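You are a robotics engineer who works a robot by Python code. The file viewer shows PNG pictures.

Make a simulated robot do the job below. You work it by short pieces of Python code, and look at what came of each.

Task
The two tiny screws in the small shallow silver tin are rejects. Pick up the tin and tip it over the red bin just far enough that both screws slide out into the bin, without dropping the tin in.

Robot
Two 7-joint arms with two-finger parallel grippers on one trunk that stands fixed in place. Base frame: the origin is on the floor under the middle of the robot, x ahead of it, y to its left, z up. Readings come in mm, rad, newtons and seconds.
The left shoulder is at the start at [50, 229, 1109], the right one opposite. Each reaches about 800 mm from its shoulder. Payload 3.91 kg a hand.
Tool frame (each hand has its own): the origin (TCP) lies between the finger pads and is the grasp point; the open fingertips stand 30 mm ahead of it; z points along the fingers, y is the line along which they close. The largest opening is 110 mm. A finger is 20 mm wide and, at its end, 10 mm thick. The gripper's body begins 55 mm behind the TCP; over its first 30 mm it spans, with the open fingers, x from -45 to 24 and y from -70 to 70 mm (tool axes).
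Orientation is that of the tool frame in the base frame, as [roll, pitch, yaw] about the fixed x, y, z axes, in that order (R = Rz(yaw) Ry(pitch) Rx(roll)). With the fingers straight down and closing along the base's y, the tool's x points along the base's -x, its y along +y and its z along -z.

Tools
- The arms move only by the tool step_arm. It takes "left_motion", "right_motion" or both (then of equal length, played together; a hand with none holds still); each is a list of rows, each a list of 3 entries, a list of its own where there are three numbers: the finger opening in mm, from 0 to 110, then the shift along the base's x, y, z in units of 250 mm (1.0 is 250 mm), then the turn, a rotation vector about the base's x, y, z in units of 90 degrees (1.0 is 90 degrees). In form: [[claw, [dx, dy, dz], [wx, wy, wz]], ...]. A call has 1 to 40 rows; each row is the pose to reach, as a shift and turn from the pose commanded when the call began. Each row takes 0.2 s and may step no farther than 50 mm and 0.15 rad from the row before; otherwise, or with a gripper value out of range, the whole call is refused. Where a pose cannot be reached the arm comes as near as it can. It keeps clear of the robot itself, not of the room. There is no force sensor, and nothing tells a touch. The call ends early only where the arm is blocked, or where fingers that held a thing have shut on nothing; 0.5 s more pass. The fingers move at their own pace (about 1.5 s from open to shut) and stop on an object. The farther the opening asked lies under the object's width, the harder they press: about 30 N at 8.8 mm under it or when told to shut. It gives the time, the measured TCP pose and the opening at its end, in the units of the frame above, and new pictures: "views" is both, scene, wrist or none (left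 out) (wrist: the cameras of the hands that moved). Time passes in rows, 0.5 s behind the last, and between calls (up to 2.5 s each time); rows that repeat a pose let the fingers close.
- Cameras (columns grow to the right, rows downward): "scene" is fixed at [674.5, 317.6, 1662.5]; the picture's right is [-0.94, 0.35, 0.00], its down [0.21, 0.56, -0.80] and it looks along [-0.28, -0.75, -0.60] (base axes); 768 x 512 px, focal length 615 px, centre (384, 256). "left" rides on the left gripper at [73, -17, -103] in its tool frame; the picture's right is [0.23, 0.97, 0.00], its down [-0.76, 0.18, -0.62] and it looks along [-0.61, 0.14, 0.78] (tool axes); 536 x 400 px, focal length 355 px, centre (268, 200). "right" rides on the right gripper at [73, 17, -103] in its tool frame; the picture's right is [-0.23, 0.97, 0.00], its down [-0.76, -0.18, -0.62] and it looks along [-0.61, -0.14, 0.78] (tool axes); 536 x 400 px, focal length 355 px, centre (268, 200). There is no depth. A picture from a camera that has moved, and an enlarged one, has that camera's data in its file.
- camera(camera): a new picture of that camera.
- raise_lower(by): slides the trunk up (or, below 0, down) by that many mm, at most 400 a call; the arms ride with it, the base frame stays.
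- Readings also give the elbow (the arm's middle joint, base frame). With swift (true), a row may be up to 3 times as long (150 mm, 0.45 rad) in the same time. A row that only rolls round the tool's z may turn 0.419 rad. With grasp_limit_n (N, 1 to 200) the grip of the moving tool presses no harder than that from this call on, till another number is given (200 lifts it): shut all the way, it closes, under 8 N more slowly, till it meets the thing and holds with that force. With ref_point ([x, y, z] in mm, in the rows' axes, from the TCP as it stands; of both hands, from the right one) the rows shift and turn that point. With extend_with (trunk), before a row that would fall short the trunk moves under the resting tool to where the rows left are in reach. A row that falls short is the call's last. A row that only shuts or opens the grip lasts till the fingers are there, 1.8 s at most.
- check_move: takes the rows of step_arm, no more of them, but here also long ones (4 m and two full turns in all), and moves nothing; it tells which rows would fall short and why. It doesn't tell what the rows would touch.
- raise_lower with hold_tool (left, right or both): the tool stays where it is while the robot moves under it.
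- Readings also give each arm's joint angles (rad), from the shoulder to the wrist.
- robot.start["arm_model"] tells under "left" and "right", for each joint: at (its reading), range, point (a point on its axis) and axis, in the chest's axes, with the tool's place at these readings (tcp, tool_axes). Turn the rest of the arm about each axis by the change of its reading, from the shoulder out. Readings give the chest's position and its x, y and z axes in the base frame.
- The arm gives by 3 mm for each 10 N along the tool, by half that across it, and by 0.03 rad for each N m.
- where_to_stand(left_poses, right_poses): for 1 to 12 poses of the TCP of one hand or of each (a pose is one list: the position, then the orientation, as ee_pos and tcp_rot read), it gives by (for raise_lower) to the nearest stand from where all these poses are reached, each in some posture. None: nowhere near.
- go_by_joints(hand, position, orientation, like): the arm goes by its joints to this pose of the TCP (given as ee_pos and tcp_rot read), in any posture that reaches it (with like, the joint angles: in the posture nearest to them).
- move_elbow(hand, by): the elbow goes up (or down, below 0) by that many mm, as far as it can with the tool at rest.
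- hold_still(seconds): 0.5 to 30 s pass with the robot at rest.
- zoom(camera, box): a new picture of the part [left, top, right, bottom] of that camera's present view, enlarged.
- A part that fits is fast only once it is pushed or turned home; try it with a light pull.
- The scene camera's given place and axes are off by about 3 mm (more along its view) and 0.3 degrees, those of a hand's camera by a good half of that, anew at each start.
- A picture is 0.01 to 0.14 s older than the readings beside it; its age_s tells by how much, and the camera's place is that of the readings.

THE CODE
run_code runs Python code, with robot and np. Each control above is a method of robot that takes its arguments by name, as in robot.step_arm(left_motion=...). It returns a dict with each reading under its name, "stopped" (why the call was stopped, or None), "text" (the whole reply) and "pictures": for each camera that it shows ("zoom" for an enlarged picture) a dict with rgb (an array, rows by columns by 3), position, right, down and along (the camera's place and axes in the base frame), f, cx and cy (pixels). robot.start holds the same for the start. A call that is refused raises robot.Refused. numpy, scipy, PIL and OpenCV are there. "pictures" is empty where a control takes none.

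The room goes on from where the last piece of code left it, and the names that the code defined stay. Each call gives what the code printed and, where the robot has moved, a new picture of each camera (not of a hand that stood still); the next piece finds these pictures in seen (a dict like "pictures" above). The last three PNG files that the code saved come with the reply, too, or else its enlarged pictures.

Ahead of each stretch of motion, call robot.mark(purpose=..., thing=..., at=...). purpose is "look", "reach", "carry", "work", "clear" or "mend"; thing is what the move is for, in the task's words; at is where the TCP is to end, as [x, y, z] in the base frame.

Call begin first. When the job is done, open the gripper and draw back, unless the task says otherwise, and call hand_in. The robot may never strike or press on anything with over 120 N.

Request:
begin()

```text
The code runs in /workdir/runs/start0.
time: 0.0
left_ee_pos: [353.1, -10.8, 1332.8]
left_tcp_rot: [-3.14, 0.001, -3.141]
left_grip_width: 109.9
left_joint angles: [2.651, -0.01, -1.868, 0.908, -0.517, 2.011, -2.142]
left_elbow: [200.7, 208.0, 1380.9]
right_ee_pos: [236.9, -342.1, 1301.1]
right_tcp_rot: [-3.141, -0.001, 3.141]
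right_grip_width: 109.8
right_joint angles: [0.349, 2.475, 0.297, 1.665, -0.529, 2.011, -2.819]
right_elbow: [-16.5, -416.6, 1348.8]
trunk travel left (down, up): [-329.0, 174.0]
chest position: [1.0, -0.4, 1109.0]
chest axes: [[1.0, 0.0, 0.0], [0.0, 1.0, 0.0], [0.0, 0.0, 1.0]]
at 0 s; pictures: scene, right, left
```

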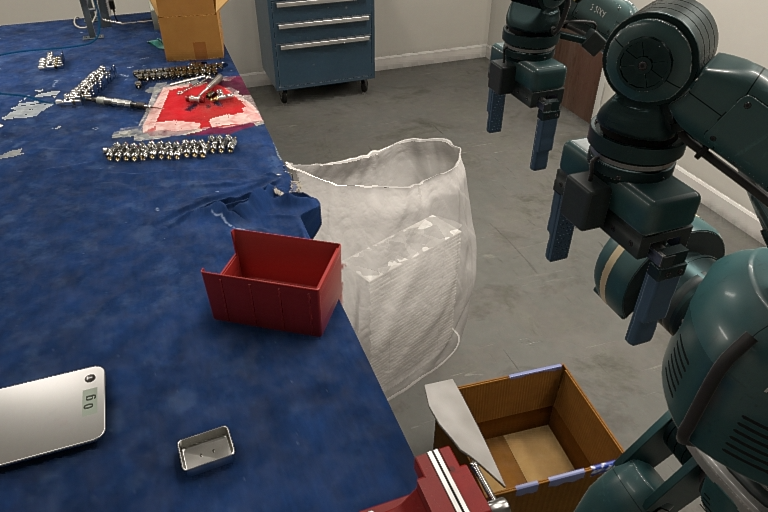

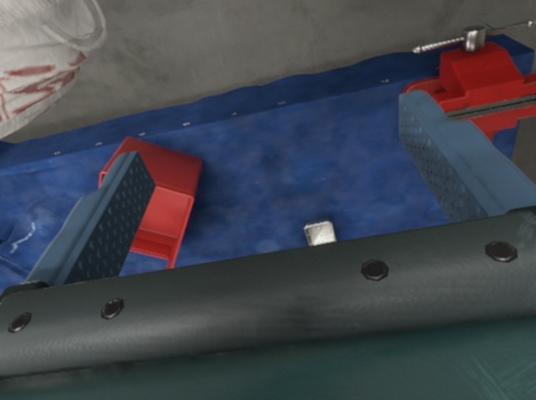

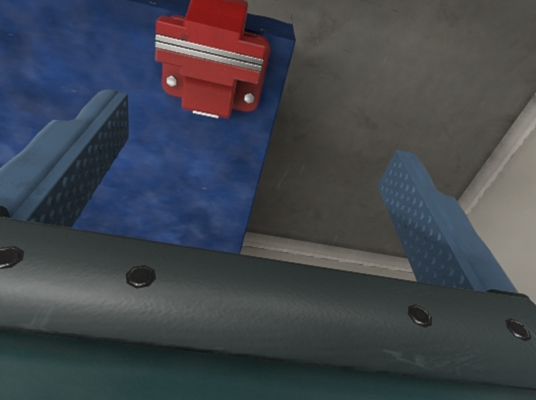

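```python
from PIL import Image
print(robot.start.keys())
print(robot.start['arm_model'])
for k,p in robot.start['pictures'].items():
    print(k,{a:b for a,b in p.items() if a!='rgb'})
z1=robot.zoom(camera='scene',box=[150,405,270,495])
z2=robot.zoom(camera='scene',box=[180,210,380,350])
z3=robot.zoom(camera='right',box=[280,200,360,260])
for z in (z1,z2,z3):
    p=z['pictures']['zoom']; print(p['rgb'].shape,{a:b for a,b in p.items() if a!='rgb'})
```

```text
dict_keys(['stopped', 'text', 'time', 'left_ee_pos', 'left_tcp_rot', 'left_grip_width', 'left_joint angles', 'left_elbow', 'right_ee_pos', 'right_tcp_rot', 'right_grip_width', 'right_joint angles', 'right_elbow', 'trunk travel left (down, up)', 'chest position', 'chest axes', 'pictures', 'arm_model'])
{'left': {'at': [2.65081, -0.01117, -1.8682, 0.90775, -0.51732, 2.00992, -2.14134], 'range': [[-1.15192, 2.96706], [-0.40143, 2.56563], [-2.56563, 2.56563], [0.03491, 2.51327], [-2.86234, 2.86234], [-2.00713, 2.00713], [-3.00197, 3.00197]], 'point': [[50.0, 164.6, 0.0], [50.0, 229.0, 0.0], [93.8, 228.0, 82.0], [201.2, 206.4, 270.4], [252.5, 145.0, 327.1], [352.4, -10.1, 414.1], [352.4, -10.2, 359.1]], 'axis': [[0.0, -1.0, 0.0], [-0.8819, 0.0, 0.4714], [-0.4713, 0.0113, -0.8819], [0.8448, 0.2931, -0.4477], [-0.4898, 0.7604, -0.4264], [0.8408, 0.5413, -0.0005], [-0.0003, 0.0015, 1.0]], 'slides': [False, False, False, False, False, False, False], 'tcp': [352.5, -10.4, 224.1], 'tool_axes': [[-1.0, -0.0014, -0.0003], [-0.0014, 1.0, -0.0015], [0.0003, -0.0015, -1.0]]}, 'right': {'at': [0.34907, 2.474, 0.29636, 1.66504, -0.52866, 2.00992, -2.8194], 'range': [[-1.15192, 2.96706], [-0.40143, 2.56563], [-2.56563, 2.56563], [0.03491, 2.51327], [-2.86234, 2.86234], [-2.00713, 2.00713], [-3.00197, 3.00197]], 'point': [[50.0, -164.6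, 0.0], [50.0, -229.0, 0.0], [25.0, -286.6, 68.6], [-16.5, -416.3, 238.7], [62.1, -400.7, 295.2], [237.2, -342.2, 382.0], [237.2, -342.2, 327.0]], 'axis': [[0.0, -1.0, 0.0], [-0.9397, 0.0, -0.3421], [-0.2687, -0.619, 0.738], [-0.477, 0.7511, 0.4564], [0.8584, 0.2866, 0.4254], [-0.3167, 0.9485, 0.0], [0.0003, 0.0001, -1.0]], 'slides': [False, False, False, False, False, False, False], 'tcp': [237.3, -342.2, 192.0], 'tool_axes': [[-1.0, -0.0001, -0.0003], [-0.0001, 1.0, 0.0001], [0.0003, 0.0001, -1.0]]}}
scene {'position': array([ 674.5,  317.6, 1662.5]), 'right': array([-0.9381,  0.3464,  0.    ]), 'down': array([ 0.2069,  0.5603, -0.802 ]), 'along': array([-0.2778, -0.7523, -0.5973]), 'f': 615.4, 'cx': 384.0, 'cy': 256.0, 'age_s': 0.047}
right {'position': array([ 164.9, -325.9, 1405.2]), 'right': array([ 2.267e-01,  9.740e-01, -5.000e-04]), 'down': array([ 0.7614, -0.1768,  0.6238]), 'along': array([ 0.6074, -0.1417, -0.7816]), 'f': 354.6, 'cx': 268.0, 'cy': 200.0, 'age_s': 0.045}
left {'position': array([ 279.5,  -27.3, 1437.6]), 'right': array([-0.2283,  0.9735, -0.0014]), 'down': array([0.7608, 0.1794, 0.6237]), 'along': array([ 0.6075,  0.1414, -0.7817]), 'f': 354.6, 'cx': 268.0, 'cy': 200.0, 'age_s': 0.047}
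(512, 768, 3) {'position': array([ 674.5,  317.6, 1662.5]), 'right': array([-0.9381,  0.3464,  0.    ]), 'down': array([ 0.2069,  0.5603, -0.802 ]), 'along': array([-0.2778, -0.7523, -0.5973]), 'f': 3501.0, 'cx': 1373.9, 'cy': -847.6, 'age_s': 0.047}
(512, 768, 3) {'position': array([ 674.5,  317.6, 1662.5]), 'right': array([-0.9381,  0.3464,  0.    ]), 'down': array([ 0.2069,  0.5603, -0.802 ]), 'along': array([-0.2778, -0.7523, -0.5973]), 'f': 2250.6, 'cx': 764.3, 'cy': 168.2, 'age_s': 0.047}
(400, 536, 3) {'position': array([ 164.9, -325.9, 1405.2]), 'right': array([ 2.267e-01,  9.740e-01, -5.000e-04]), 'down': array([ 0.7614, -0.1768,  0.6238]), 'along': array([ 0.6074, -0.1417, -0.7816]), 'f': 2363.8, 'cx': -78.7, 'cy': 0.0, 'age_s': 0.045}
at 0 s; pictures: 002_zoom.png, 003_zoom.png, 004_zoom.png
```

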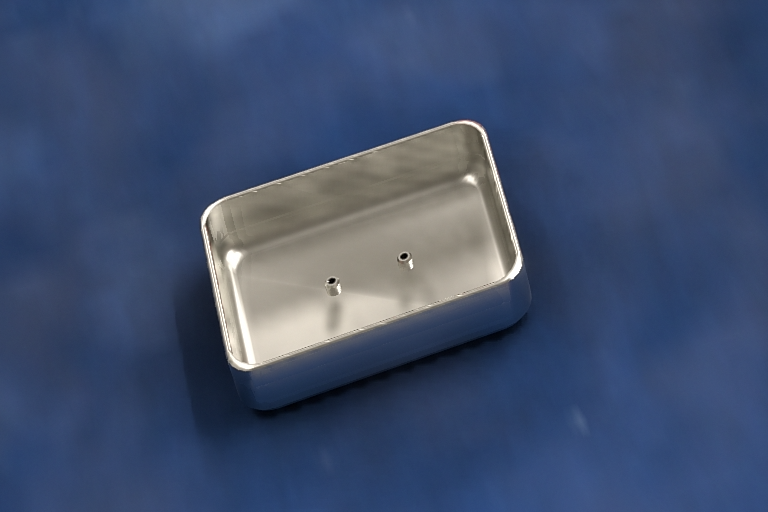

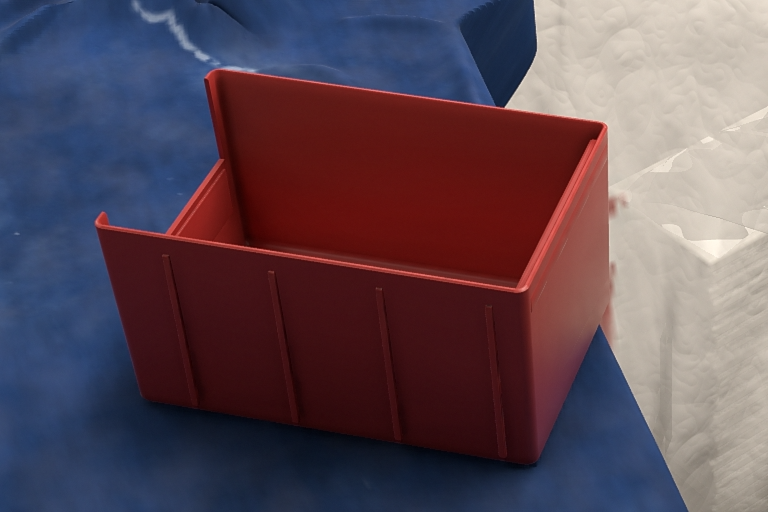

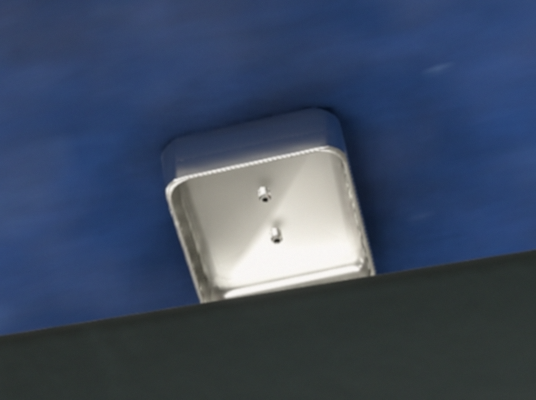

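```python
def ray(p,u,v):
    d=p['along']+p['right']*(u-p['cx'])/p['f']+p['down']*(v-p['cy'])/p['f']
    return np.array(p['position'],float),d/np.linalg.norm(d)
def tri(*rs):
    A=np.zeros((3,3));b=np.zeros(3)
    for o,d in rs:
        M=np.eye(3)-np.outer(d,d);A+=M;b+=M@o
    x=np.linalg.solve(A,b)
    return x.round(1),[round(float(np.linalg.norm(np.cross(x-o,d))),1) for o,d in rs]
def onz(p,u,v,z):
    o,d=ray(p,u,v);return (o+d*(z-o[2])/d[2]).round(1)
def proj(p,X):
    d=np.array(X)-p['position'];z=d@p['along']
    return np.array([p['cx']+p['f']*(d@p['right'])/z,p['cy']+p['f']*(d@p['down'])/z])
P1=z1['pictures']['zoom'];P2=z2['pictures']['zoom'];P3=z3['pictures']['zoom']
print(tri(ray(P1,332,281),ray(P3,276,238)))
print(tri(ray(P1,404,257),ray(P3,265,198)))
z4=robot.zoom(camera='right',box=[80,125,260,280]);P4=z4['pictures']['zoom']
z5=robot.zoom(camera='scene',box=[330,400,530,512]);P5=z5['pictures']['zoom']
z6=robot.zoom(camera='left',box=[130,0,330,150]);P6=z6['pictures']['zoom']
S0=robot.start['pictures']
```

```text
(array([ 740.1, -337.2,  830.5]), [1.0, 1.0])
(array([ 720.3, -338.2,  830.8]), [0.9, 0.9])
at 0 s; pictures: 005_zoom.png, 006_zoom.png, 007_zoom.png
```

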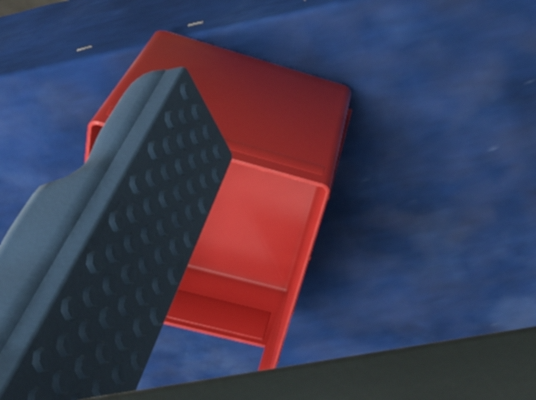

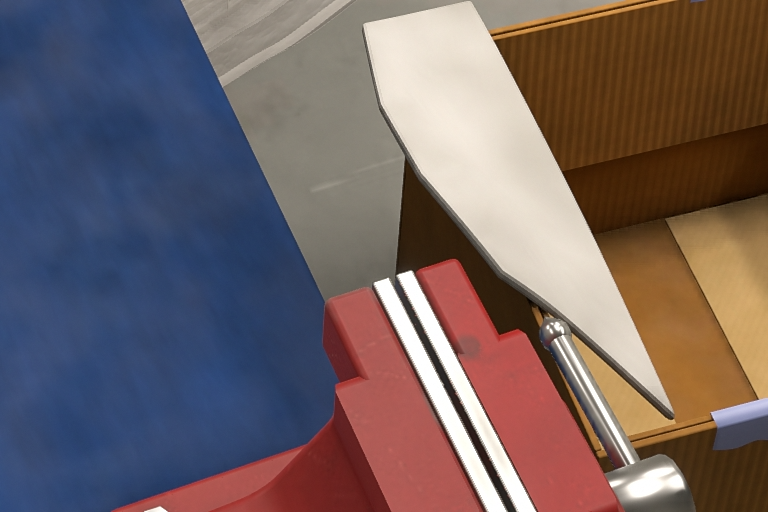

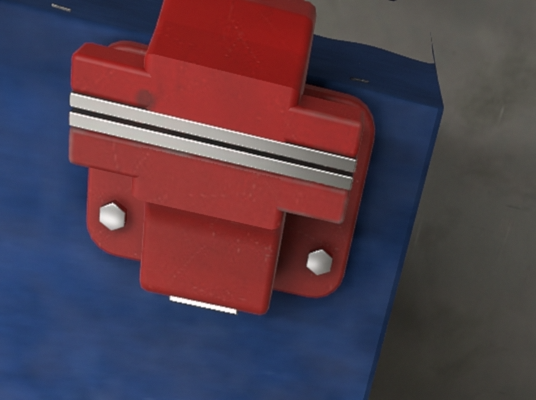

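```python
print('tin',tri(ray(P1,479,124),ray(P3,169,184)),tri(ray(P1,520,273),ray(P3,340,149)))
print('bin top near', tri(ray(P2,527,291),ray(P4,329,186)),tri(ray(P2,605,124),ray(P4,90,123)))
print('bin bot', tri(ray(P2,534,465),ray(P4,351,86)))
print('vice', tri(ray(P5,381,281),ray(P6,70,120)),tri(ray(P5,404,274),ray(P6,70,100)))
for z in (845,848,850):
    print(z,[onz(P1,*q,z) for q in [(225,196),(450,122),(486,135),(522,255),(505,280),(255,367),(229,350),(202,225)]])
```

```text
tin (array([ 693.9, -366.8,  843.6]), [0.1, 0.1]) (array([ 690.7, -311.4,  844.7]), [0.6, 0.6])
bin top near (array([ 487.4, -526.8,  947.8]), [0.7, 0.7]) (array([ 409.4, -650.5,  947.2]), [0.6, 0.6])
bin bot (array([ 489.6, -532.2,  823.9]), [1.3, 1.3])
vice (array([ 439.9, -140.6,  950.5]), [0.0, 0.0]) (array([ 430.8, -141.1,  949.6]), [0.1, 0.1])
845 [array([ 764.2, -365.6,  845. ]), array([ 701.5, -369.3,  845. ]), array([ 692.6, -361.2,  845. ]), array([ 689.5, -317.4,  845. ]), array([ 695.2, -310.9,  845. ]), array([ 762.1, -306.7,  845. ]), array([ 768.1, -314.5,  845. ]), array([ 771.1, -357.9,  845. ])]
848 [array([ 763.8, -363.1,  848. ]), array([ 701.4, -366.8,  848. ]), array([ 692.5, -358.7,  848. ]), array([ 689.5, -315. ,  848. ]), array([ 695.1, -308.6,  848. ]), array([ 761.8, -304.4,  848. ]), array([ 767.7, -312.1,  848. ]), array([ 770.7, -355.4,  848. ])]
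850 [array([ 763.6, -361.4,  850. ]), array([ 701.3, -365.1,  850. ]), array([ 692.5, -357.1,  850. ]), array([ 689.4, -313.5,  850. ]), array([ 695.1, -307.1,  850. ]), array([ 761.5, -302.9,  850. ]), array([ 767.5, -310.6,  850. ]), array([ 770.5, -353.8,  850. ])]
at 0 s; pictures: none, as the robot has not moved
```

```python
for q in [(527,291),(605,124),(213,70),(97,225)]: print(onz(P2,*q,947.5))
print('bot',onz(P2,143,400,824),onz(P2,534,465,824))
print('low front',tri(ray(P2,171,233),ray(P4,264,345)))
print('table edge',onz(S0['scene'],342,302,824),onz(S0['scene'],415,463,824))
print('scale',[onz(S0['scene'],*q,840) for q in [(102,368),(104,437),(0,465),(0,388)]])
print(proj(S0['scene'],S0['right']['position']),proj(S0['scene'],S0['left']['position']),proj(S0['scene'],robot.start['right_ee_pos']))
a=robot.zoom(camera='scene',box=[440,0,680,180])
b=robot.zoom(camera='scene',box=[500,100,768,360])
```

```text
[ 487.6 -528.1  947.5]
[ 409.6 -651.   947.5]
[ 602.  -778.   947.5]
[ 680.9 -656.   947.5]
bot [ 677.6 -657.   824. ] [ 490.2 -533.8  824. ]
low front (array([ 642.7, -645.6,  930.7]), [8.3, 8.3])
table edge [ 421.5 -618.9  824. ] [ 427.5 -210.8  824. ]
scale [array([ 884.5, -577.7,  840. ]), array([ 881.7, -418. ,  840. ]), array([1031.8, -418.4,  840. ]), array([1050.8, -589.3,  840. ])]
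[585.4707522   50.98593953] [690.85685176 140.37917313] [518.33518333 130.27585843]
at 0 s; pictures: 008_zoom.png, 009_zoom.png
```

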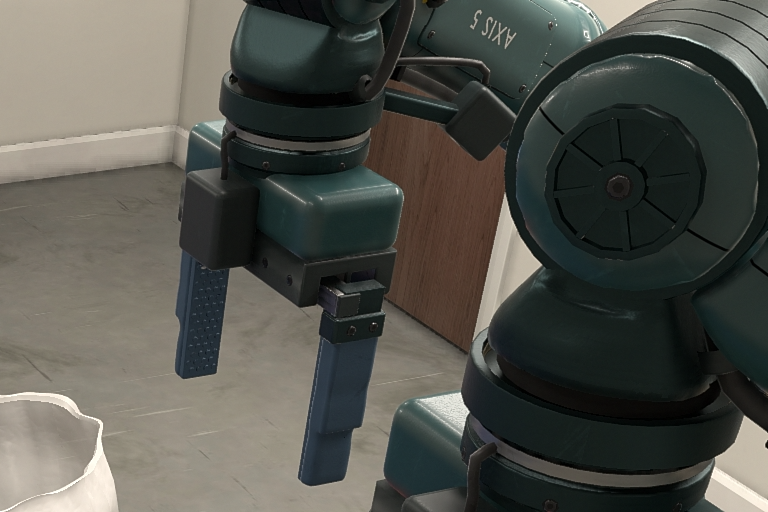

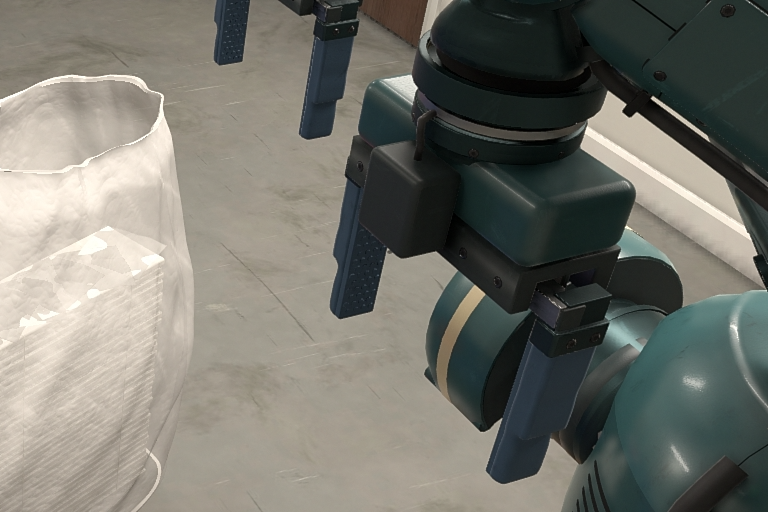

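```python
from scipy.spatial.transform import Rotation as Ro, Slerp
from scipy.optimize import least_squares
AM=robot.start['arm_model']['right']
at=np.array(AM['at']);rng=np.array(AM['range']);pts=np.array(AM['point']);axs=np.array(AM['axis'])
def fk(q,chest=np.array([0,0,1109.])):
    R=np.eye(3);t=np.zeros(3);J=[]
    for i in range(7):
        Ri=Ro.from_rotvec(axs[i]/np.linalg.norm(axs[i])*(q[i]-at[i])).as_matrix()
        J.append(R@pts[i]+t+chest)
        t=R@(pts[i]-Ri@pts[i])+t;R=R@Ri
    return R@np.array(AM['tcp'])+t+chest,R@np.array(AM['tool_axes']).T,np.array(J)
R0=np.diag([-1.,1,-1])
def Rtool(az,b,phi):
    return Ro.from_euler('z',az,degrees=True).as_matrix()@Ro.from_euler('y',-b,degrees=True).as_matrix()@R0@Ro.from_euler('z',phi,degrees=True).as_matrix()
def ik(p,R,q0,chest=np.array([0,0,1109.]),w=1.0):
    def f(q):
        P,Q,_=fk(q,chest)
        return np.r_[P-p,300*Ro.from_matrix(Q@R.T).as_rotvec(),w*(q-q0)]
    s=least_squares(f,np.clip(q0,rng[:,0]+1e-3,rng[:,1]-1e-3),bounds=(rng[:,0],rng[:,1]))
    return s.x,np.linalg.norm(s.fun[:6])
def rows(path,p0,Rs,g):
    out=[]
    for i,(p,R) in enumerate(path):
        gi=g[i] if hasattr(g,'__len__') else g
        out.append([float(gi),((np.array(p)-p0)/250).tolist(),(Ro.from_matrix(R@Rs.T).as_rotvec()/(np.pi/2)).tolist()])
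    return out
def steps(path,p0,Rs):
    m=[0,0];pp,RR=p0,Rs
    for p,R in path:
        m[0]=max(m[0],np.linalg.norm(p-pp));m[1]=max(m[1],Ro.from_matrix(R@RR.T).magnitude());pp,RR=p,R
    return m
np.set_printoptions(precision=2,suppress=True,linewidth=160)
pc=np.array(robot.start['right_ee_pos']);Rc=Ro.from_euler('xyz',robot.start['right_tcp_rot']).as_matrix()
A=40;AZ=3.4
Rg=Rtool(AZ,A,0);print(Rg)
tin=np.array([730.3,-338.5,824]);ux=np.array([np.cos(np.radians(AZ)),np.sin(np.radians(AZ)),0])
tip=tin-3*ux+[0,0,9.5]
pg=tip-30*Rg[:,2];print(pg)
pre=pg-70*Rg[:,2]
sm=lambda s:s*s*(3-2*s)
N=22
path=[]
for i in range(1,N+1):
    s=sm(i/N);path.append((pc+(pre-pc)*s,Rtool(AZ*s,A*s,0)))
q=at.copy()
for p,R in path+[(pg,Rg)]:
    q,e=ik(p,R,q);print(p,q,round(e,2),fk(q)[2][3])
qg=q.copy()
print(steps(path,pc,Rc))
print(robot.check_move(right_motion=rows(path+[(pg,Rg)],pc,Rc,90))['text'])
```

```text
[[-0.76 -0.06  0.64]
 [-0.05  1.    0.04]
 [-0.64  0.   -0.77]]
[ 708.06 -339.82  856.48]
[ 239.46 -342.1  1298.75] [ 0.35  2.47  0.3   1.67 -0.53  2.   -2.82] 0.0 [ -15.87 -417.02 1347.3 ]
[ 246.83 -342.11 1291.99] [ 0.34  2.46  0.29  1.69 -0.55  1.97 -2.82] 0.0 [ -13.29 -419.18 1346.29]
[ 258.52 -342.12 1281.27] [ 0.32  2.45  0.29  1.71 -0.57  1.91 -2.81] 0.0 [  -8.94 -422.47 1344.75]
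[ 274.05 -342.13 1267.02] [ 0.3   2.43  0.28  1.75 -0.6   1.85 -2.81] 0.0 [  -2.71 -426.55 1342.83]
[ 292.94 -342.15 1249.69] [ 0.27  2.41  0.28  1.78 -0.63  1.76 -2.8 ] 0.0 [   5.56 -431.07 1340.68]
[ 314.72 -342.17 1229.72] [ 0.23  2.4   0.27  1.81 -0.68  1.67 -2.79] 0.0 [  16.03 -435.61 1338.44]
[ 338.9  -342.19 1207.54] [ 0.18  2.38  0.26  1.84 -0.73  1.56 -2.78] 0.0 [  28.86 -439.75 1336.19]
[ 365.   -342.22 1183.6 ] [ 0.11  2.36  0.25  1.86 -0.78  1.44 -2.77] 0.0 [  44.15 -443.1  1333.96]
[ 392.54 -342.24 1158.33] [ 0.03  2.35  0.25  1.88 -0.84  1.32 -2.76] 0.0 [  61.97 -445.26 1331.64]
[ 421.04 -342.27 1132.19] [-0.06  2.35  0.25  1.88 -0.9   1.19 -2.75] 0.0 [  82.26 -445.92 1328.97]
[ 450.02 -342.3  1105.6 ] [-0.16  2.35  0.26  1.87 -0.96  1.06 -2.73] 0.0 [ 104.77 -444.87 1325.52]
[ 479.   -342.32 1079.02] [-0.27  2.37  0.26  1.84 -1.01  0.94 -2.71] 0.0 [ 129.03 -442.03 1320.79]
[ 507.5  -342.35 1052.87] [-0.39  2.39  0.27  1.8  -1.06  0.81 -2.69] 0.0 [ 154.29 -437.47 1314.3 ]
[ 535.04 -342.37 1027.61] [-0.5   2.41  0.29  1.75 -1.1   0.7  -2.67] 0.0 [ 179.63 -431.44 1305.71]
[ 561.14 -342.4  1003.67] [-0.61  2.44  0.3   1.69 -1.13  0.59 -2.66] 0.0 [ 204.01 -424.38 1294.97]
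[ 585.32 -342.42  981.49] [-0.72  2.47  0.31  1.62 -1.16  0.5  -2.64] 0.0 [ 226.48 -416.86 1282.34]
[ 607.1  -342.44  961.51] [-0.81  2.5   0.33  1.55 -1.18  0.43 -2.63] 0.0 [ 246.2  -409.5  1268.39]
[ 625.99 -342.46  944.18] [-0.9   2.52  0.35  1.48 -1.18  0.37 -2.63] 0.0 [ 262.59 -402.95 1254.  ]
[ 641.52 -342.47  929.93] [-0.97  2.54  0.37  1.41 -1.18  0.33 -2.63] 0.0 [ 275.35 -397.67 1240.34]
[ 653.21 -342.48  919.21] [-1.03  2.56  0.39  1.36 -1.18  0.3  -2.64] 0.0 [ 284.39 -393.86 1228.84]
[ 660.58 -342.49  912.45] [-1.06  2.56  0.4   1.32 -1.18  0.28 -2.65] 0.0 [ 289.8  -391.58 1221.  ]
[ 663.14 -342.49  910.1 ] [-1.08  2.57  0.41  1.31 -1.18  0.28 -2.65] 0.0 [ 291.51 -391.16 1217.9 ]
[ 708.06 -339.82  856.48] [-1.15  2.57  0.42  1.27 -1.25  0.22 -2.6 ] 50.11 [ 298.97 -391.02 1199.81]
[np.float64(39.328391548937596), 0.04763989970599722]
right hand would fall short: row 23 (row 23: joint 1, 2 at its end (1 is at the shoulder); short by 52.0 mm and 0.0 rad; another posture of the arm reaches the last pose; with extend_with the robot looks for a place from which the rows are in reach)
at 0 s; pictures: scene
```

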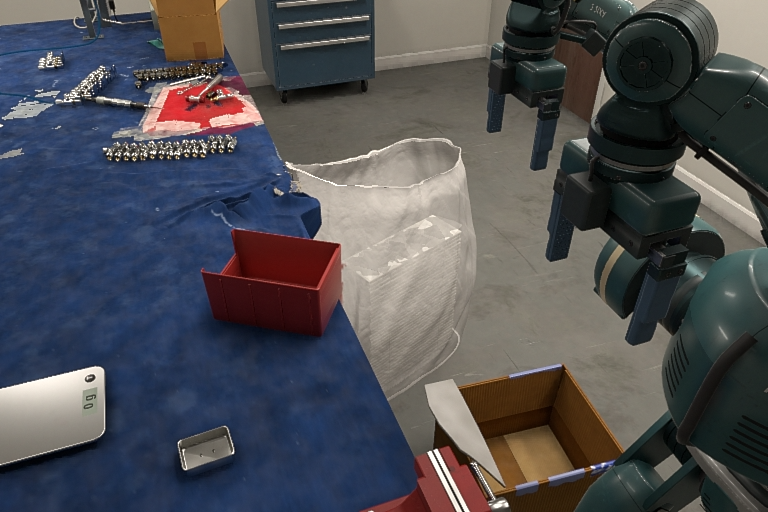

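```python
def margin(q): return np.minimum(q-rng[:,0],rng[:,1]-q).min()
def ikm(p,R,q0,chest=np.array([0,0,1109.]),w=0.3,m=0.35):
    def f(q):
        P,Q,_=fk(q,chest)
        mg=np.minimum(q-rng[:,0],rng[:,1]-q)
        return np.r_[P-p,300*Ro.from_matrix(Q@R.T).as_rotvec(),w*(q-q0),8*np.maximum(0,m-mg)]
    s=least_squares(f,np.clip(q0,rng[:,0]+1e-3,rng[:,1]-1e-3),bounds=(rng[:,0],rng[:,1]))
    return s.x,np.linalg.norm(s.fun[:6])
for A_ in (40,45):
  Rg_=Rtool(AZ,A_,0);pg_=tip-30*Rg_[:,2]
  for dz in (0,-50,-100,-150,-200):
    ch=np.array([0,0,1109.+dz]);q,e=ikm(pg_,Rg_,qg,ch);print(A_,dz,q,round(e,1),round(margin(q),2),fk(q,ch)[2][3])
rs=np.random.RandomState(0)
for i in range(25):
    q,e=ikm(pg,Rg,rs.uniform(rng[:,0],rng[:,1]))
    if e<1: print(q,round(margin(q),2),fk(q)[2][3])
```

```text
40 0 [-1.15  2.57  0.42  1.27 -1.25  0.22 -2.6 ] 50.1 0.0 [ 298.97 -391.02 1199.81]
40 -50 [-1.15  2.57  0.51  1.18 -1.11  0.34 -2.78] 24.5 0.0 [ 299.48 -389.57 1150.98]
40 -100 [-1.15  2.57  0.63  1.08 -1.07  0.5  -2.87] 5.2 0.0 [ 299.96 -387.84 1102.65]
40 -150 [-1.15  2.52  0.84  1.03 -1.2   0.68 -2.88] 0.3 0.0 [ 293.8 -397.  1052.9]
40 -200 [-1.11  2.52  0.93  0.98 -1.22  0.81 -2.91] 0.3 0.04 [ 289.56 -396.56 1013.94]
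45 0 [-1.15  2.57  0.39  1.31 -1.75  0.13 -2.09] 46.8 0.0 [ 298.79 -391.49 1199.46]
45 -50 [-1.15  2.57  0.48  1.22 -1.31  0.23 -2.57] 18.8 0.0 [ 299.3  -390.1  1150.52]
45 -100 [-1.15  2.54  0.62  1.14 -1.22  0.39 -2.74] 0.2 0.0 [ 296.57 -393.99 1100.99]
45 -150 [-1.11  2.49  0.76  1.13 -1.28  0.54 -2.77] 0.2 0.04 [ 285.23 -405.15 1059.59]
45 -200 [-1.07  2.48  0.86  1.1  -1.27  0.67 -2.82] 0.2 0.08 [ 278.75 -407.32 1020.17]
[ 1.55  0.66 -1.95  0.96 -1.61  0.57 -2.76] 0.24 [ 306.19 -404.15 1095.84]
[ 1.18 -0.22  1.14  0.96  2.57  1.1   2.32] 0.18 [ 336.34 -179.84  999.11]
[ 1.57  0.65 -2.    0.96 -1.57  0.55 -2.76] 0.24 [ 307.41 -402.63 1100.28]
[ 0.91  0.39 -0.3   0.96  0.52 -1.12 -0.05] 0.79 [ 290.53 -340.62  947.23]
[ 0.98 -0.06  0.62  0.96 -0.19 -1.19 -0.56] 0.34 [ 317.23 -222.59  950.8 ]
[ 1.55  0.66 -1.95  0.96 -1.61  0.57 -2.76] 0.24 [ 306.14 -404.21 1095.64]
[ 0.95  0.    0.47  0.96 -0.08 -1.2  -0.48] 0.41 [ 311.84 -239.31  942.22]
[ 1.54  0.66 -1.93  0.96 -1.62  0.57 -2.76] 0.24 [ 305.58 -404.85 1093.54]
[ 1.01  0.55 -0.72  0.96  0.8  -1.    0.12] 0.93 [ 288.14 -379.98  978.71]
[ 0.89  0.26 -0.04  0.96  0.32 -1.17 -0.19] 0.66 [ 295.57 -307.19  935.61]
[ 1.54  0.66 -1.93  0.96 -1.62  0.58 -2.76] 0.24 [ 305.53 -404.91 1093.34]
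[ 1.18 -0.22  1.15  0.96  2.56  1.09  2.32] 0.18 [ 336.7  -179.29 1000.33]
[ 1.67 -0.16  2.25  0.96  1.8   0.68  1.95] 0.24 [ 358.32 -195.8  1126.91]
[ 1.06  0.59 -0.86  0.96  0.89 -0.95  0.17] 0.93 [ 288.62 -389.51  991.61]
[ 0.95 -0.01  0.5   0.96 -0.1  -1.2  -0.49] 0.39 [ 312.71 -236.45  943.45]
[ 0.91  0.39 -0.32  0.96  0.53 -1.11 -0.05] 0.8 [ 290.35 -342.16  948.04]
[ 1.58  0.65 -2.02  0.96 -1.55  0.54 -2.76] 0.24 [ 308.04 -401.8  1102.48]
[ 0.89  0.2   0.08  0.96  0.23 -1.19 -0.25] 0.6 [ 298.54 -291.89  933.64]
at 0 s; pictures: none, as the robot has not moved
```

```python
hov=pg+np.array([-60,-3.5,110.])
qa,_=ikm(hov,Rg,np.array([1.55,0.66,-1.95,0.96,-1.61,0.57,-2.76]))
qb,_=ikm(hov,Rg,np.array([1.1,0.62,-0.95,0.96,0.95,-0.92,0.2]))
for qq in (qa,qb):
    print(qq,fk(qq)[2][3])
    for s in np.linspace(0,1,11):
        P,Q,J=fk(at+(qq-at)*s);u=(hov-pc)/np.linalg.norm(hov-pc)
        print(' ',P,Q[:,2],'elb',J[3],'wr',J[5],'dev',round(np.linalg.norm(np.cross(P-pc,u))))
```

```text
[ 1.82  0.91 -1.95  1.41 -1.74  0.79 -2.58] [ 250.08 -462.55 1152.68]
  [ 237.3 -342.2 1301. ] [ 0.  0. -1.] elb [ -16.5 -416.3 1347.7] wr [ 237.2 -342.2 1491. ] dev 0
  [ 254.34 -415.59 1275.36] [ 0.16  0.13 -0.98] elb [ -33.23 -455.47 1304.62] wr [ 223.04 -440.42 1461.11] dev 74
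  [ 277.09 -477.96 1231.26] [ 0.29  0.22 -0.93] elb [ -36.24 -488.15 1256.94] wr [ 221.69 -519.66 1408.15] dev 139
  [ 309.65 -521.13 1173.66] [ 0.38  0.28 -0.88] elb [ -24.89 -513.29 1209.26] wr [ 238.19 -573.54 1341.73] dev 186
  [ 353.02 -540.36 1110.88] [ 0.42  0.31 -0.85] elb [  -0.06 -530.18 1166.17] wr [ 272.55 -598.79 1272.78] dev 211
  [ 404.81 -535.38 1051.83] [ 0.44  0.32 -0.84] elb [  35.96 -538.47 1131.74] wr [ 320.29 -595.65 1210.97] dev 211
  [ 460.46 -510.1  1003.55] [ 0.45  0.3  -0.84] elb [  79.78 -538.19 1109.07] wr [ 374.13 -567.69 1162.71] dev 190
  [ 515.19 -471.2   970.13] [ 0.47  0.26 -0.84] elb [ 127.3  -529.71 1100.01] wr [ 426.28 -521.16 1130.44] dev 152
  [ 565.58 -426.26  953.01] [ 0.5   0.2  -0.84] elb [ 174.17 -513.69 1105.01] wr [ 470.57 -464.   1113.16] dev 104
  [ 609.98 -382.02  952.01] [ 0.56  0.12 -0.82] elb [ 216.28 -490.98 1123.23] wr [ 503.84 -404.6  1107.97] dev 52
  [ 648.06 -343.32  966.48] [ 0.64  0.04 -0.77] elb [ 250.08 -462.55 1152.68] wr [ 526.11 -350.54 1112.  ] dev 0
[ 1.16  0.85 -0.9   1.41  0.99 -1.2   0.37] [ 253.83 -450.73 1033.02]
  [ 237.3 -342.2 1301. ] [ 0.  0. -1.] elb [ -16.5 -416.3 1347.7] wr [ 237.2 -342.2 1491. ] dev 0
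  [ 284.74 -341.53 1302.94] [ 0.27  0.41 -0.87] elb [ -20.3  -455.43 1309.67] wr [ 232.59 -419.38 1468.22] dev 32
  [ 330.94 -353.35 1329.95] [ 0.49  0.69 -0.53] elb [ -15.74 -488.04 1267.29] wr [ 237.05 -484.79 1430.  ] dev 82
  [ 374.85 -390.29 1362.9 ] [ 0.64  0.76 -0.09] elb [  -2.42 -513.17 1222.93] wr [ 252.53 -534.56 1380.84] dev 143
  [ 420.25 -449.58 1378.23] [0.74 0.61 0.28] elb [  19.45 -530.07 1179.03] wr [ 279.32 -565.8  1325.94] dev 206
  [ 472.19 -513.86 1358.87] [0.82 0.33 0.46] elb [  49.1  -538.26 1137.95] wr [ 316.14 -576.75 1270.59] dev 258
  [ 531.6  -558.75 1301.18] [0.9  0.04 0.43] elb [  85.17 -537.53 1101.77] wr [ 360.22 -566.91 1219.56] dev 285
  [ 591.8  -563.81 1215.16] [ 0.97 -0.14  0.2 ] elb [ 125.88 -527.95 1072.23] wr [ 407.7  -537.02 1176.57] dev 271
  [ 639.6  -521.67 1119.04] [ 0.98 -0.17 -0.13] elb [ 169.11 -509.86 1050.57] wr [ 454.11 -488.95 1144.01] dev 211
  [ 660.94 -441.15 1031.62] [ 0.87 -0.08 -0.48] elb [ 212.55 -483.84 1037.47] wr [ 494.92 -425.6  1122.7 ] dev 114
  [ 648.06 -343.32  966.48] [ 0.64  0.04 -0.77] elb [ 253.83 -450.73 1033.02] wr [ 526.08 -350.56 1111.98] dev 0
at 0 s; pictures: none, as the robot has not moved
```

```python
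Rtin0=Ro.from_euler('z',AZ,degrees=True).as_matrix()
def setgrasp(pg,Rg,tin,Rtin0):
    global Rrel,prel,lipT
    Rrel=Rg.T@Rtin0;prel=Rg.T@(tin-pg);lipT=prel+Rrel@np.array([38,-18,20.])
setgrasp(pg,Rg,tin,Rtin0)
def tilt(R):
    g=(R@Rrel).T@np.array([0,0,-1.]);return round(np.degrees(np.arccos(np.clip(-g[2],-1,1))),1),round(np.degrees(np.arctan2(-g[1],g[0])),1)
import itertools
body=np.array(list(itertools.product([-26,26],[-70,70],[-55,-115]))+list(itertools.product([-45],[-22,22],[-55,-110]))+list(itertools.product([58,95],[0,35],[-90,-130]))+[(52*np.cos(t),52*np.sin(t),z) for t in np.arange(0,6.28,.4) for z in(-125,-190)])
tinpts=np.array(list(itertools.product([-40,40],[-30,30],[0,20.])))
def low(p,R): return round((body@R.T+p)[:,2].min()),round(((tinpts@Rrel.T+prel)@R.T+p)[:,2].min())
LIP=np.array([550,-656,962.])
for azp in (-15,-30):
    path=[]
    up=pg+[-15,0,150]
    for s in np.linspace(0,1,5)[1:]: path.append((pg+(up-pg)*s,Rg))
    R1=Rtool(azp,40,0);p1=LIP+[0,0,35]-R1@lipT
    for s in np.linspace(0,1,11)[1:]: path.append((up+(p1-up)*s,Rtool(AZ+(azp-AZ)*s,40,0)))
    for s in np.linspace(0,1,21)[1:]:
        R=Rtool(azp,40+10*s**3,155*s);path.append((LIP+[0,0,35*(1-s)]-R@lipT,R))
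    for b in range(55,95,5):
        R=Rtool(azp,b,155);path.append((LIP-R@lipT,R))
    q=np.array([1.55,0.66,-1.95,0.96,-1.61,0.57,-2.76]);print('az',azp)
    for i,(p,R) in enumerate(path):
        q,e=ik(p,R,q)
        if i%2==1: print(p,q,round(e,1),'elb',fk(q)[2][3],*tilt(R),low(p,R))
```

```text
az -15
[ 700.56 -339.82  931.48] [ 1.7   0.73 -1.94  1.09 -1.61  0.7  -2.74] 0.0 elb [ 292.75 -421.28 1133.24] 0.0 -173.4 (939, 899)
[ 693.06 -339.82 1006.48] [ 1.83  0.76 -1.91  1.13 -1.57  0.85 -2.77] 0.0 elb [ 281.86 -428.07 1164.65] 0.0 -173.4 (1014, 974)
[ 653.73 -396.46 1007.08] [ 1.89  0.94 -1.94  1.29 -1.63  0.86 -2.72] 0.0 elb [ 240.05 -468.49 1163.87] 0.0 -173.4 (1015, 975)
[ 614.41 -453.1  1007.68] [ 1.94  1.11 -1.95  1.39 -1.66  0.89 -2.73] 0.0 elb [ 196.78 -498.52 1156.96] 0.0 -173.4 (1016, 975)
[ 575.08 -509.74 1008.28] [ 1.98  1.27 -1.96  1.44 -1.68  0.92 -2.78] 0.0 elb [ 154.57 -519.18 1145.68] 0.0 -173.4 (1016, 976)
[ 535.75 -566.37 1008.88] [ 2.01  1.4  -1.95  1.45 -1.69  0.96 -2.86] 0.0 elb [ 116.34 -531.56 1132.19] 0.0 -173.4 (1017, 976)
[ 496.43 -623.01 1009.48] [ 2.04  1.52 -1.92  1.41 -1.68  1.   -2.97] 0.0 elb [  84.86 -537.5  1118.95] 0.0 -173.4 (1017, 977)
[ 503.48 -615.02 1009.96] [ 2.04  1.5  -1.93  1.41 -1.69  1.   -2.67] 0.0 elb [  90.42 -536.73 1121.45] 9.9 84.1 (1020, 972)
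[ 511.71 -609.42 1011.88] [ 2.03  1.47 -1.93  1.4  -1.69  0.99 -2.38] 0.0 elb [  97.65 -535.54 1124.72] 19.8 78.2 (1016, 967)
[ 520.47 -606.61 1014.82] [ 2.02  1.44 -1.93  1.38 -1.68  0.98 -2.1 ] 0.0 elb [ 105.65 -533.99 1128.26] 29.5 72.3 (1012, 963)
[ 529.03 -606.75 1018.34] [ 2.02  1.41 -1.92  1.35 -1.67  0.98 -1.83] 0.0 elb [ 113.5  -532.22 1131.58] 38.9 66.2 (1012, 960)
[ 536.65 -609.82 1021.96] [ 2.01  1.39 -1.92  1.31 -1.66  0.96 -1.58] 0.0 elb [ 120.27 -530.51 1134.23] 48.1 59.8 (1015, 958)
[ 542.6  -615.54 1025.22] [ 2.    1.37 -1.92  1.27 -1.64  0.94 -1.33] 0.0 elb [ 125.12 -529.2  1135.83] 57.0 53.1 (1018, 956)
[ 546.27 -623.45 1027.64] [ 1.99  1.37 -1.91  1.24 -1.62  0.91 -1.09] 0.0 elb [ 127.24 -528.64 1136.1 ] 65.4 45.8 (1016, 955)
[ 547.23 -632.93 1028.78] [ 1.98  1.37 -1.91  1.22 -1.61  0.88 -0.85] 0.0 elb [ 125.96 -529.08 1134.79] 73.4 37.8 (1016, 955)
[ 545.25 -643.24 1028.18] [ 1.97  1.39 -1.9   1.21 -1.6   0.83 -0.61] 0.0 elb [ 120.81 -530.58 1131.77] 80.8 28.9 (1018, 955)
[ 540.4  -653.62 1025.37] [ 1.96  1.42 -1.9   1.22 -1.59  0.77 -0.37] 0.0 elb [ 111.64 -532.91 1127.03] 87.4 18.9 (1020, 955)
[ 529.91 -650.81 1022.69] [ 1.94  1.54 -1.92  1.37 -1.72  0.55 -0.26] 0.0 elb [  78.67 -538.27 1112.56] 97.0 21.6 (1004, 956)
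[ 520.04 -648.17 1018.17] [ 1.91  1.63 -1.97  1.48 -1.96  0.31 -0.04] 0.0 elb [  54.13 -539.52 1102.15] 106.6 24.5 (987, 955)
[ 511.07 -645.76 1011.94] [ 2.41  1.73 -2.48  1.53 -2.59  0.16  0.48] 0.0 elb [  36.93 -536.96 1070.62] 116.1 27.6 (969, 955)
[ 503.29 -643.68 1004.19] [ 2.61  1.93 -2.57  1.58 -2.86  0.08  0.55] 16.5 elb [  14.94 -523.01 1015.13] 125.6 31.3 (951, 956)
az -30
[ 700.56 -339.82  931.48] [ 1.7   0.73 -1.94  1.09 -1.61  0.7  -2.74] 0.0 elb [ 292.75 -421.28 1133.24] 0.0 -173.4 (939, 899)
[ 693.06 -339.82 1006.48] [ 1.83  0.76 -1.91  1.13 -1.57  0.85 -2.77] 0.0 elb [ 281.86 -428.07 1164.65] 0.0 -173.4 (1014, 974)
[ 655.8  -393.91 1007.08] [ 1.9   0.92 -1.96  1.29 -1.67  0.87 -2.63] 0.0 elb [ 243.8  -464.82 1166.57] 0.0 -173.4 (1015, 975)
[ 618.55 -448.   1007.68] [ 1.95  1.07 -1.98  1.4  -1.75  0.92 -2.55] 0.0 elb [ 205.06 -492.83 1162.24] 0.0 -173.4 (1016, 975)
[ 581.3  -502.09 1008.28] [ 2.    1.22 -2.    1.47 -1.82  0.97 -2.51] 0.0 elb [ 167.18 -513.26 1153.17] 0.0 -173.4 (1016, 976)
[ 544.05 -556.18 1008.88] [ 2.04  1.34 -2.    1.49 -1.87  1.02 -2.5 ] 0.0 elb [ 132.12 -526.84 1141.11] 0.0 -173.4 (1017, 976)
[ 506.79 -610.27 1009.48] [ 2.07  1.45 -1.99  1.48 -1.91  1.07 -2.51] 0.0 elb [ 101.92 -534.65 1128.14] 0.0 -173.4 (1017, 977)
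[ 515.67 -604.38 1009.96] [ 2.06  1.42 -1.98  1.47 -1.91  1.06 -2.22] 0.0 elb [ 110.35 -532.85 1131.71] 9.9 84.1 (1020, 972)
[ 525.07 -601.1  1011.88] [ 2.04  1.39 -1.98  1.44 -1.9   1.06 -1.95] 0.0 elb [ 119.43 -530.61 1135.34] 19.8 78.2 (1016, 967)
[ 534.26 -600.65 1014.82] [ 2.02  1.36 -1.97  1.4  -1.89  1.05 -1.68] 0.0 elb [ 128.23 -528.15 1138.57] 29.5 72.3 (1012, 963)
[ 542.49 -603.01 1018.34] [ 2.01  1.33 -1.95  1.36 -1.88  1.04 -1.42] 0.0 elb [ 135.87 -525.79 1141.04] 38.9 66.2 (1012, 960)
[ 549.05 -607.94 1021.96] [ 2.    1.31 -1.94  1.32 -1.87  1.02 -1.17] 0.0 elb [ 141.55 -523.93 1142.47] 48.1 59.8 (1015, 958)
[ 553.32 -615.01 1025.22] [ 1.98  1.3  -1.92  1.29 -1.87  1.01 -0.92] 0.0 elb [ 144.53 -522.96 1142.67] 57.0 53.1 (1018, 956)
[ 554.82 -623.6  1027.64] [ 1.97  1.31 -1.91  1.27 -1.87  0.98 -0.67] 0.0 elb [ 144.15 -523.22 1141.49] 65.4 45.8 (1016, 955)
[ 553.3  -633.   1028.78] [ 1.96  1.32 -1.9   1.27 -1.89  0.95 -0.41] 0.0 elb [ 139.88 -524.84 1138.75] 73.4 37.8 (1016, 955)
[ 548.71 -642.45 1028.18] [ 1.95  1.35 -1.89  1.28 -1.92  0.91 -0.14] 0.0 elb [ 131.47 -527.67 1134.39] 80.8 28.9 (1018, 955)
[ 541.34 -651.22 1025.37] [ 1.93  1.4  -1.88  1.32 -1.96  0.86  0.15] 0.0 elb [ 119.05 -531.22 1128.45] 87.4 18.9 (1020, 955)
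[ 531.94 -645.79 1022.69] [ 1.9   1.5  -1.9   1.48 -2.24  0.71  0.39] 0.0 elb [  90.02 -536.95 1115.83] 97.0 21.6 (1004, 956)
[ 523.09 -640.68 1018.17] [ 1.85  1.57 -1.93  1.6  -2.63  0.6   0.74] 0.0 elb [  69.06 -539.03 1107.1 ] 106.6 24.5 (987, 955)
[ 515.05 -636.04 1011.94] [ 2.54  1.71 -2.57  1.67 -2.86  0.55  0.8 ] 20.5 elb [  44.9  -537.35 1071.85] 116.1 27.6 (969, 955)
[ 508.07 -632.01 1004.19] [ 2.97  2.3  -2.57  1.76 -2.85  0.46  0.1 ] 38.6 elb [  32.32 -468.09  911.5 ] 125.6 31.3 (951, 956)
at 0 s; pictures: none, as the robot has not moved
```

```python
def sim(q0,azp,sg,every=4):
    lt=prel+Rrel@np.array([38,-18*sg,20.])
    path=[]
    up=pg+[-15,0,150]
    for s in np.linspace(0,1,5)[1:]: path.append((pg+(up-pg)*s,Rg))
    R1=Rtool(azp,40,0);p1=LIP+[0,0,35]-R1@lt
    for s in np.linspace(0,1,11)[1:]: path.append((up+(p1-up)*s,Rtool(AZ+(azp-AZ)*s,40,0)))
    for s in np.linspace(0,1,21)[1:]:
        R=Rtool(azp,40+10*s**3,155*s*sg);path.append((LIP+[0,0,35*(1-s)]-R@lt,R))
    for b in range(55,105,5):
        R=Rtool(azp,b,155*sg);path.append((LIP-R@lt,R))
    q=np.array(q0);print('az',azp,'sg',sg)
    for i,(p,R) in enumerate(path):
        q,e=ik(p,R,q)
        if i%every==1: print(p,q,round(e,1),round(margin(q),2),'elb',fk(q)[2][3],*tilt(R))
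qb0=[1.1,0.62,-0.95,0.96,0.95,-0.92,0.2]
for azp,sg in [(-15,1),(-32,1),(-32,-1)]: sim(qb0,azp,sg)
sim([1.55,0.66,-1.95,0.96,-1.61,0.57,-2.76],8,1)
```

```text
az -15 sg 1
[ 700.56 -339.82  931.48] [ 1.19  0.67 -0.93  1.09  0.97 -1.08  0.24] 0.0 0.92 elb [ 288.82 -410.06 1027.36] 0.0 -173.4
[ 653.73 -396.46 1007.08] [ 1.25  0.87 -0.87  1.29  1.04 -1.26  0.28] 0.0 0.75 elb [ 254.09 -456.6  1053.99] 0.0 -173.4
[ 575.08 -509.74 1008.28] [ 1.11  1.21 -0.8   1.44  1.17 -1.21  0.28] 0.0 0.8 elb [ 166.96 -513.61 1066.56] 0.0 -173.4
[ 496.43 -623.01 1009.48] [ 0.99  1.5  -0.8   1.41  1.39 -1.07  0.16] 0.0 0.94 elb [  87.64 -537.23 1101.03] 0.0 -173.4
[ 511.71 -609.42 1011.88] [ 1.01  1.44 -0.78  1.4   1.33 -1.11  0.74] 0.0 0.9 elb [ 103.04 -534.62 1092.71] 19.8 78.2
[ 529.03 -606.75 1018.34] [ 1.05  1.37 -0.75  1.35  1.27 -1.15  1.27] 0.0 0.86 elb [ 122.74 -529.94 1084.  ] 38.9 66.2
[ 542.6  -615.54 1025.22] [ 1.07  1.31 -0.71  1.27  1.24 -1.15  1.76] 0.0 0.85 elb [ 137.63 -525.4  1078.19] 57.0 53.1
[ 547.23 -632.93 1028.78] [ 1.04  1.3  -0.67  1.22  1.24 -1.1   2.24] 0.0 0.76 elb [ 139.14 -524.63 1075.26] 73.4 37.8
[ 540.4  -653.62 1025.37] [ 0.93  1.36 -0.62  1.22  1.31 -0.95  2.74] 0.0 0.26 elb [ 120.6  -529.78 1076.9 ] 87.4 18.9
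[ 520.04 -648.17 1018.17] [ 2.59  1.67 -2.57  1.48  1.2  -0.37  3.  ] 1.5 0.0 elb [  53.38 -538.47 1082.47] 106.6 24.5
[ 503.29 -643.68 1004.19] [ 2.68  1.99 -2.57  1.58  0.9  -0.1   3.  ] 19.1 0.0 elb [  14.03 -517.    998.33] 125.6 31.3
az -32 sg 1
[ 700.56 -339.82  931.48] [ 1.19  0.67 -0.93  1.09  0.97 -1.08  0.24] 0.0 0.92 elb [ 288.82 -410.06 1027.36] 0.0 -173.4
[ 656.13 -393.62 1007.08] [ 1.25  0.86 -0.88  1.29  0.99 -1.27  0.36] 0.0 0.74 elb [ 258.16 -452.92 1054.15] 0.0 -173.4
[ 582.27 -501.2  1008.28] [ 1.14  1.15 -0.83  1.47  1.01 -1.28  0.52] 0.0 0.73 elb [ 182.39 -506.27 1063.4 ] 0.0 -173.4
[ 508.42 -608.79 1009.48] [ 1.05  1.41 -0.81  1.48  1.08 -1.22  0.61] 0.0 0.79 elb [ 111.65 -532.79 1089.18] 0.0 -173.4
[ 527.   -600.26 1011.88] [ 1.06  1.33 -0.77  1.44  1.02 -1.26  1.15] 0.0 0.75 elb [ 133.16 -526.74 1078.68] 19.8 78.2
[ 544.35 -602.78 1018.34] [ 1.08  1.25 -0.72  1.36  0.96 -1.29  1.64] 0.0 0.72 elb [ 153.94 -519.09 1069.9 ] 38.9 66.2
[ 554.75 -615.15 1025.22] [ 1.07  1.2  -0.65  1.29  0.91 -1.29  2.11] 0.0 0.72 elb [ 165.98 -513.57 1063.71] 57.0 53.1
[ 554.1  -633.13 1028.78] [ 1.01  1.2  -0.56  1.27  0.88 -1.23  2.61] 0.0 0.39 elb [ 162.17 -514.16 1058.19] 73.4 37.8
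[ 541.51 -650.92 1025.37] [ 0.7   1.06 -0.04  1.32  0.66 -1.27  3.  ] 0.0 0.0 elb [ 164.35 -498.43 1005.  ] 87.4 18.9
[ 523.64 -639.75 1018.17] [ 0.31  0.85  0.37  1.61  0.4  -0.99  3.  ] 0.0 0.0 elb [ 128.47 -467.03  925.52] 106.6 24.5
[ 508.93 -630.56 1004.19] [ 0.15  0.63  0.51  1.68  0.19 -0.55  2.99] 0.0 0.01 elb [ 102.98 -419.26  869.26] 125.6 31.3
az -32 sg -1
[ 700.56 -339.82  931.48] [ 1.19  0.67 -0.93  1.09  0.97 -1.08  0.24] 0.0 0.92 elb [ 288.82 -410.06 1027.36] 0.0 -173.4
[ 652.31 -399.72 1007.08] [ 1.25  0.87 -0.88  1.3   1.   -1.27  0.35] 0.0 0.74 elb [ 253.84 -456.86 1054.13] 0.0 -173.4
[ 570.83 -519.52 1008.28] [ 1.12  1.2  -0.82  1.47  1.05 -1.26  0.49] 0.0 0.75 elb [ 168.31 -513.13 1067.09] 0.0 -173.4
[ 489.34 -639.32 1009.48] [ 1.02  1.48 -0.82  1.45  1.16 -1.15  0.54] 0.0 0.86 elb [  92.86 -536.47 1098.66] 0.0 -173.4
[ 489.82 -659.76 1011.88] [ 1.05  1.47 -0.82  1.36  1.18 -1.14 -0.08] 0.0 0.87 elb [  97.41 -535.75 1097.27] 19.8 -78.2
[ 499.68 -674.25 1018.34] [ 1.1   1.41 -0.83  1.27  1.16 -1.15 -0.69] 0.0 0.86 elb [ 112.21 -532.89 1092.78] 38.9 -66.2
[ 515.36 -678.18 1025.22] [ 1.16  1.36 -0.85  1.2   1.12 -1.15 -1.26] 0.0 0.86 elb [ 128.   -529.05 1089.86] 57.0 -53.1
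[ 531.24 -669.71 1028.78] [ 1.19  1.34 -0.89  1.22  1.08 -1.1  -1.75] 0.0 0.91 elb [ 134.43 -527.25 1088.95] 73.4 -37.8
[ 541.71 -650.6  1025.37] [ 1.17  1.37 -0.95  1.32  1.01 -1.   -2.15] 0.0 0.86 elb [ 126.65 -529.36 1089.25] 87.4 -18.9
[ 523.84 -639.43 1018.17] [ 0.98  1.56 -1.06  1.61  0.48 -0.65 -1.49] 0.0 0.9 elb [  72.66 -538.77 1105.69] 106.6 -24.5
[ 509.13 -630.24 1004.19] [ 0.87  1.59 -1.21  1.68 -0.44 -0.73 -0.61] 0.0 0.83 elb [  65.04 -539.23 1105.47] 125.6 -31.3
az 8 sg 1
[ 700.56 -339.82  931.48] [ 1.7   0.73 -1.94  1.09 -1.61  0.7  -2.74] 0.0 0.26 elb [ 292.75 -421.28 1133.24] 0.0 -173.4
[ 652.   -401.17 1007.08] [ 1.87  0.96 -1.91  1.27 -1.55  0.85 -2.88] 0.0 0.12 elb [ 236.12 -472.56 1159.24] 0.0 -173.4
[ 569.9  -523.87 1008.28] [ 2.05  1.31 -2.05  1.47 -1.57  0.87 -3.  ] 32.9 0.0 elb [ 139.85 -524.08 1145.62] 0.0 -173.4
[ 487.8  -646.57 1009.48] [ 2.65  1.54 -2.57  1.54 -1.72  0.94 -3.  ] 102.8 0.0 elb [  73.92 -538.57 1117.8 ] 0.0 -45.4
[ 496.56 -628.08 1011.88] [ 0.69  1.39 -0.32  1.24 -1.57  1.23 -3.  ] 12.5 0.0 elb [ 103.28 -533.02 1074.14] 19.8 78.2
[ 511.46 -618.86 1018.34] [ 0.82  1.3  -0.34  1.16 -1.64  1.3  -2.52] 0.0 0.49 elb [ 127.53 -526.17 1062.52] 38.9 66.2
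[ 527.38 -621.65 1025.22] [ 0.92  1.23 -0.35  1.09 -1.71  1.32 -2.01] 0.0 0.69 elb [ 147.63 -519.38 1057.7 ] 57.0 53.1
[ 538.44 -635.85 1028.78] [ 0.97  1.19 -0.33  0.98 -1.74  1.31 -1.55] 0.0 0.7 elb [ 162.11 -513.73 1055.7 ] 73.4 37.8
[ 540.23 -657.56 1025.37] [ 0.95  1.17 -0.27  0.89 -1.7   1.25 -1.13] 0.0 0.76 elb [ 164.37 -512.05 1051.69] 87.4 18.9
[ 519.36 -660.5  1018.17] [ 0.35  1.15  0.27  1.09 -1.4   0.97 -1.3 ] 0.0 1.04 elb [ 109.43 -514.18 1001.19] 106.6 24.5
[ 502.19 -662.91 1004.19] [ 0.25  0.9   0.59  1.1  -1.25  0.94 -1.65] 0.0 1.07 elb [ 110.65 -479.06  935.  ] 125.6 31.3
at 0 s; pictures: none, as the robot has not moved
```

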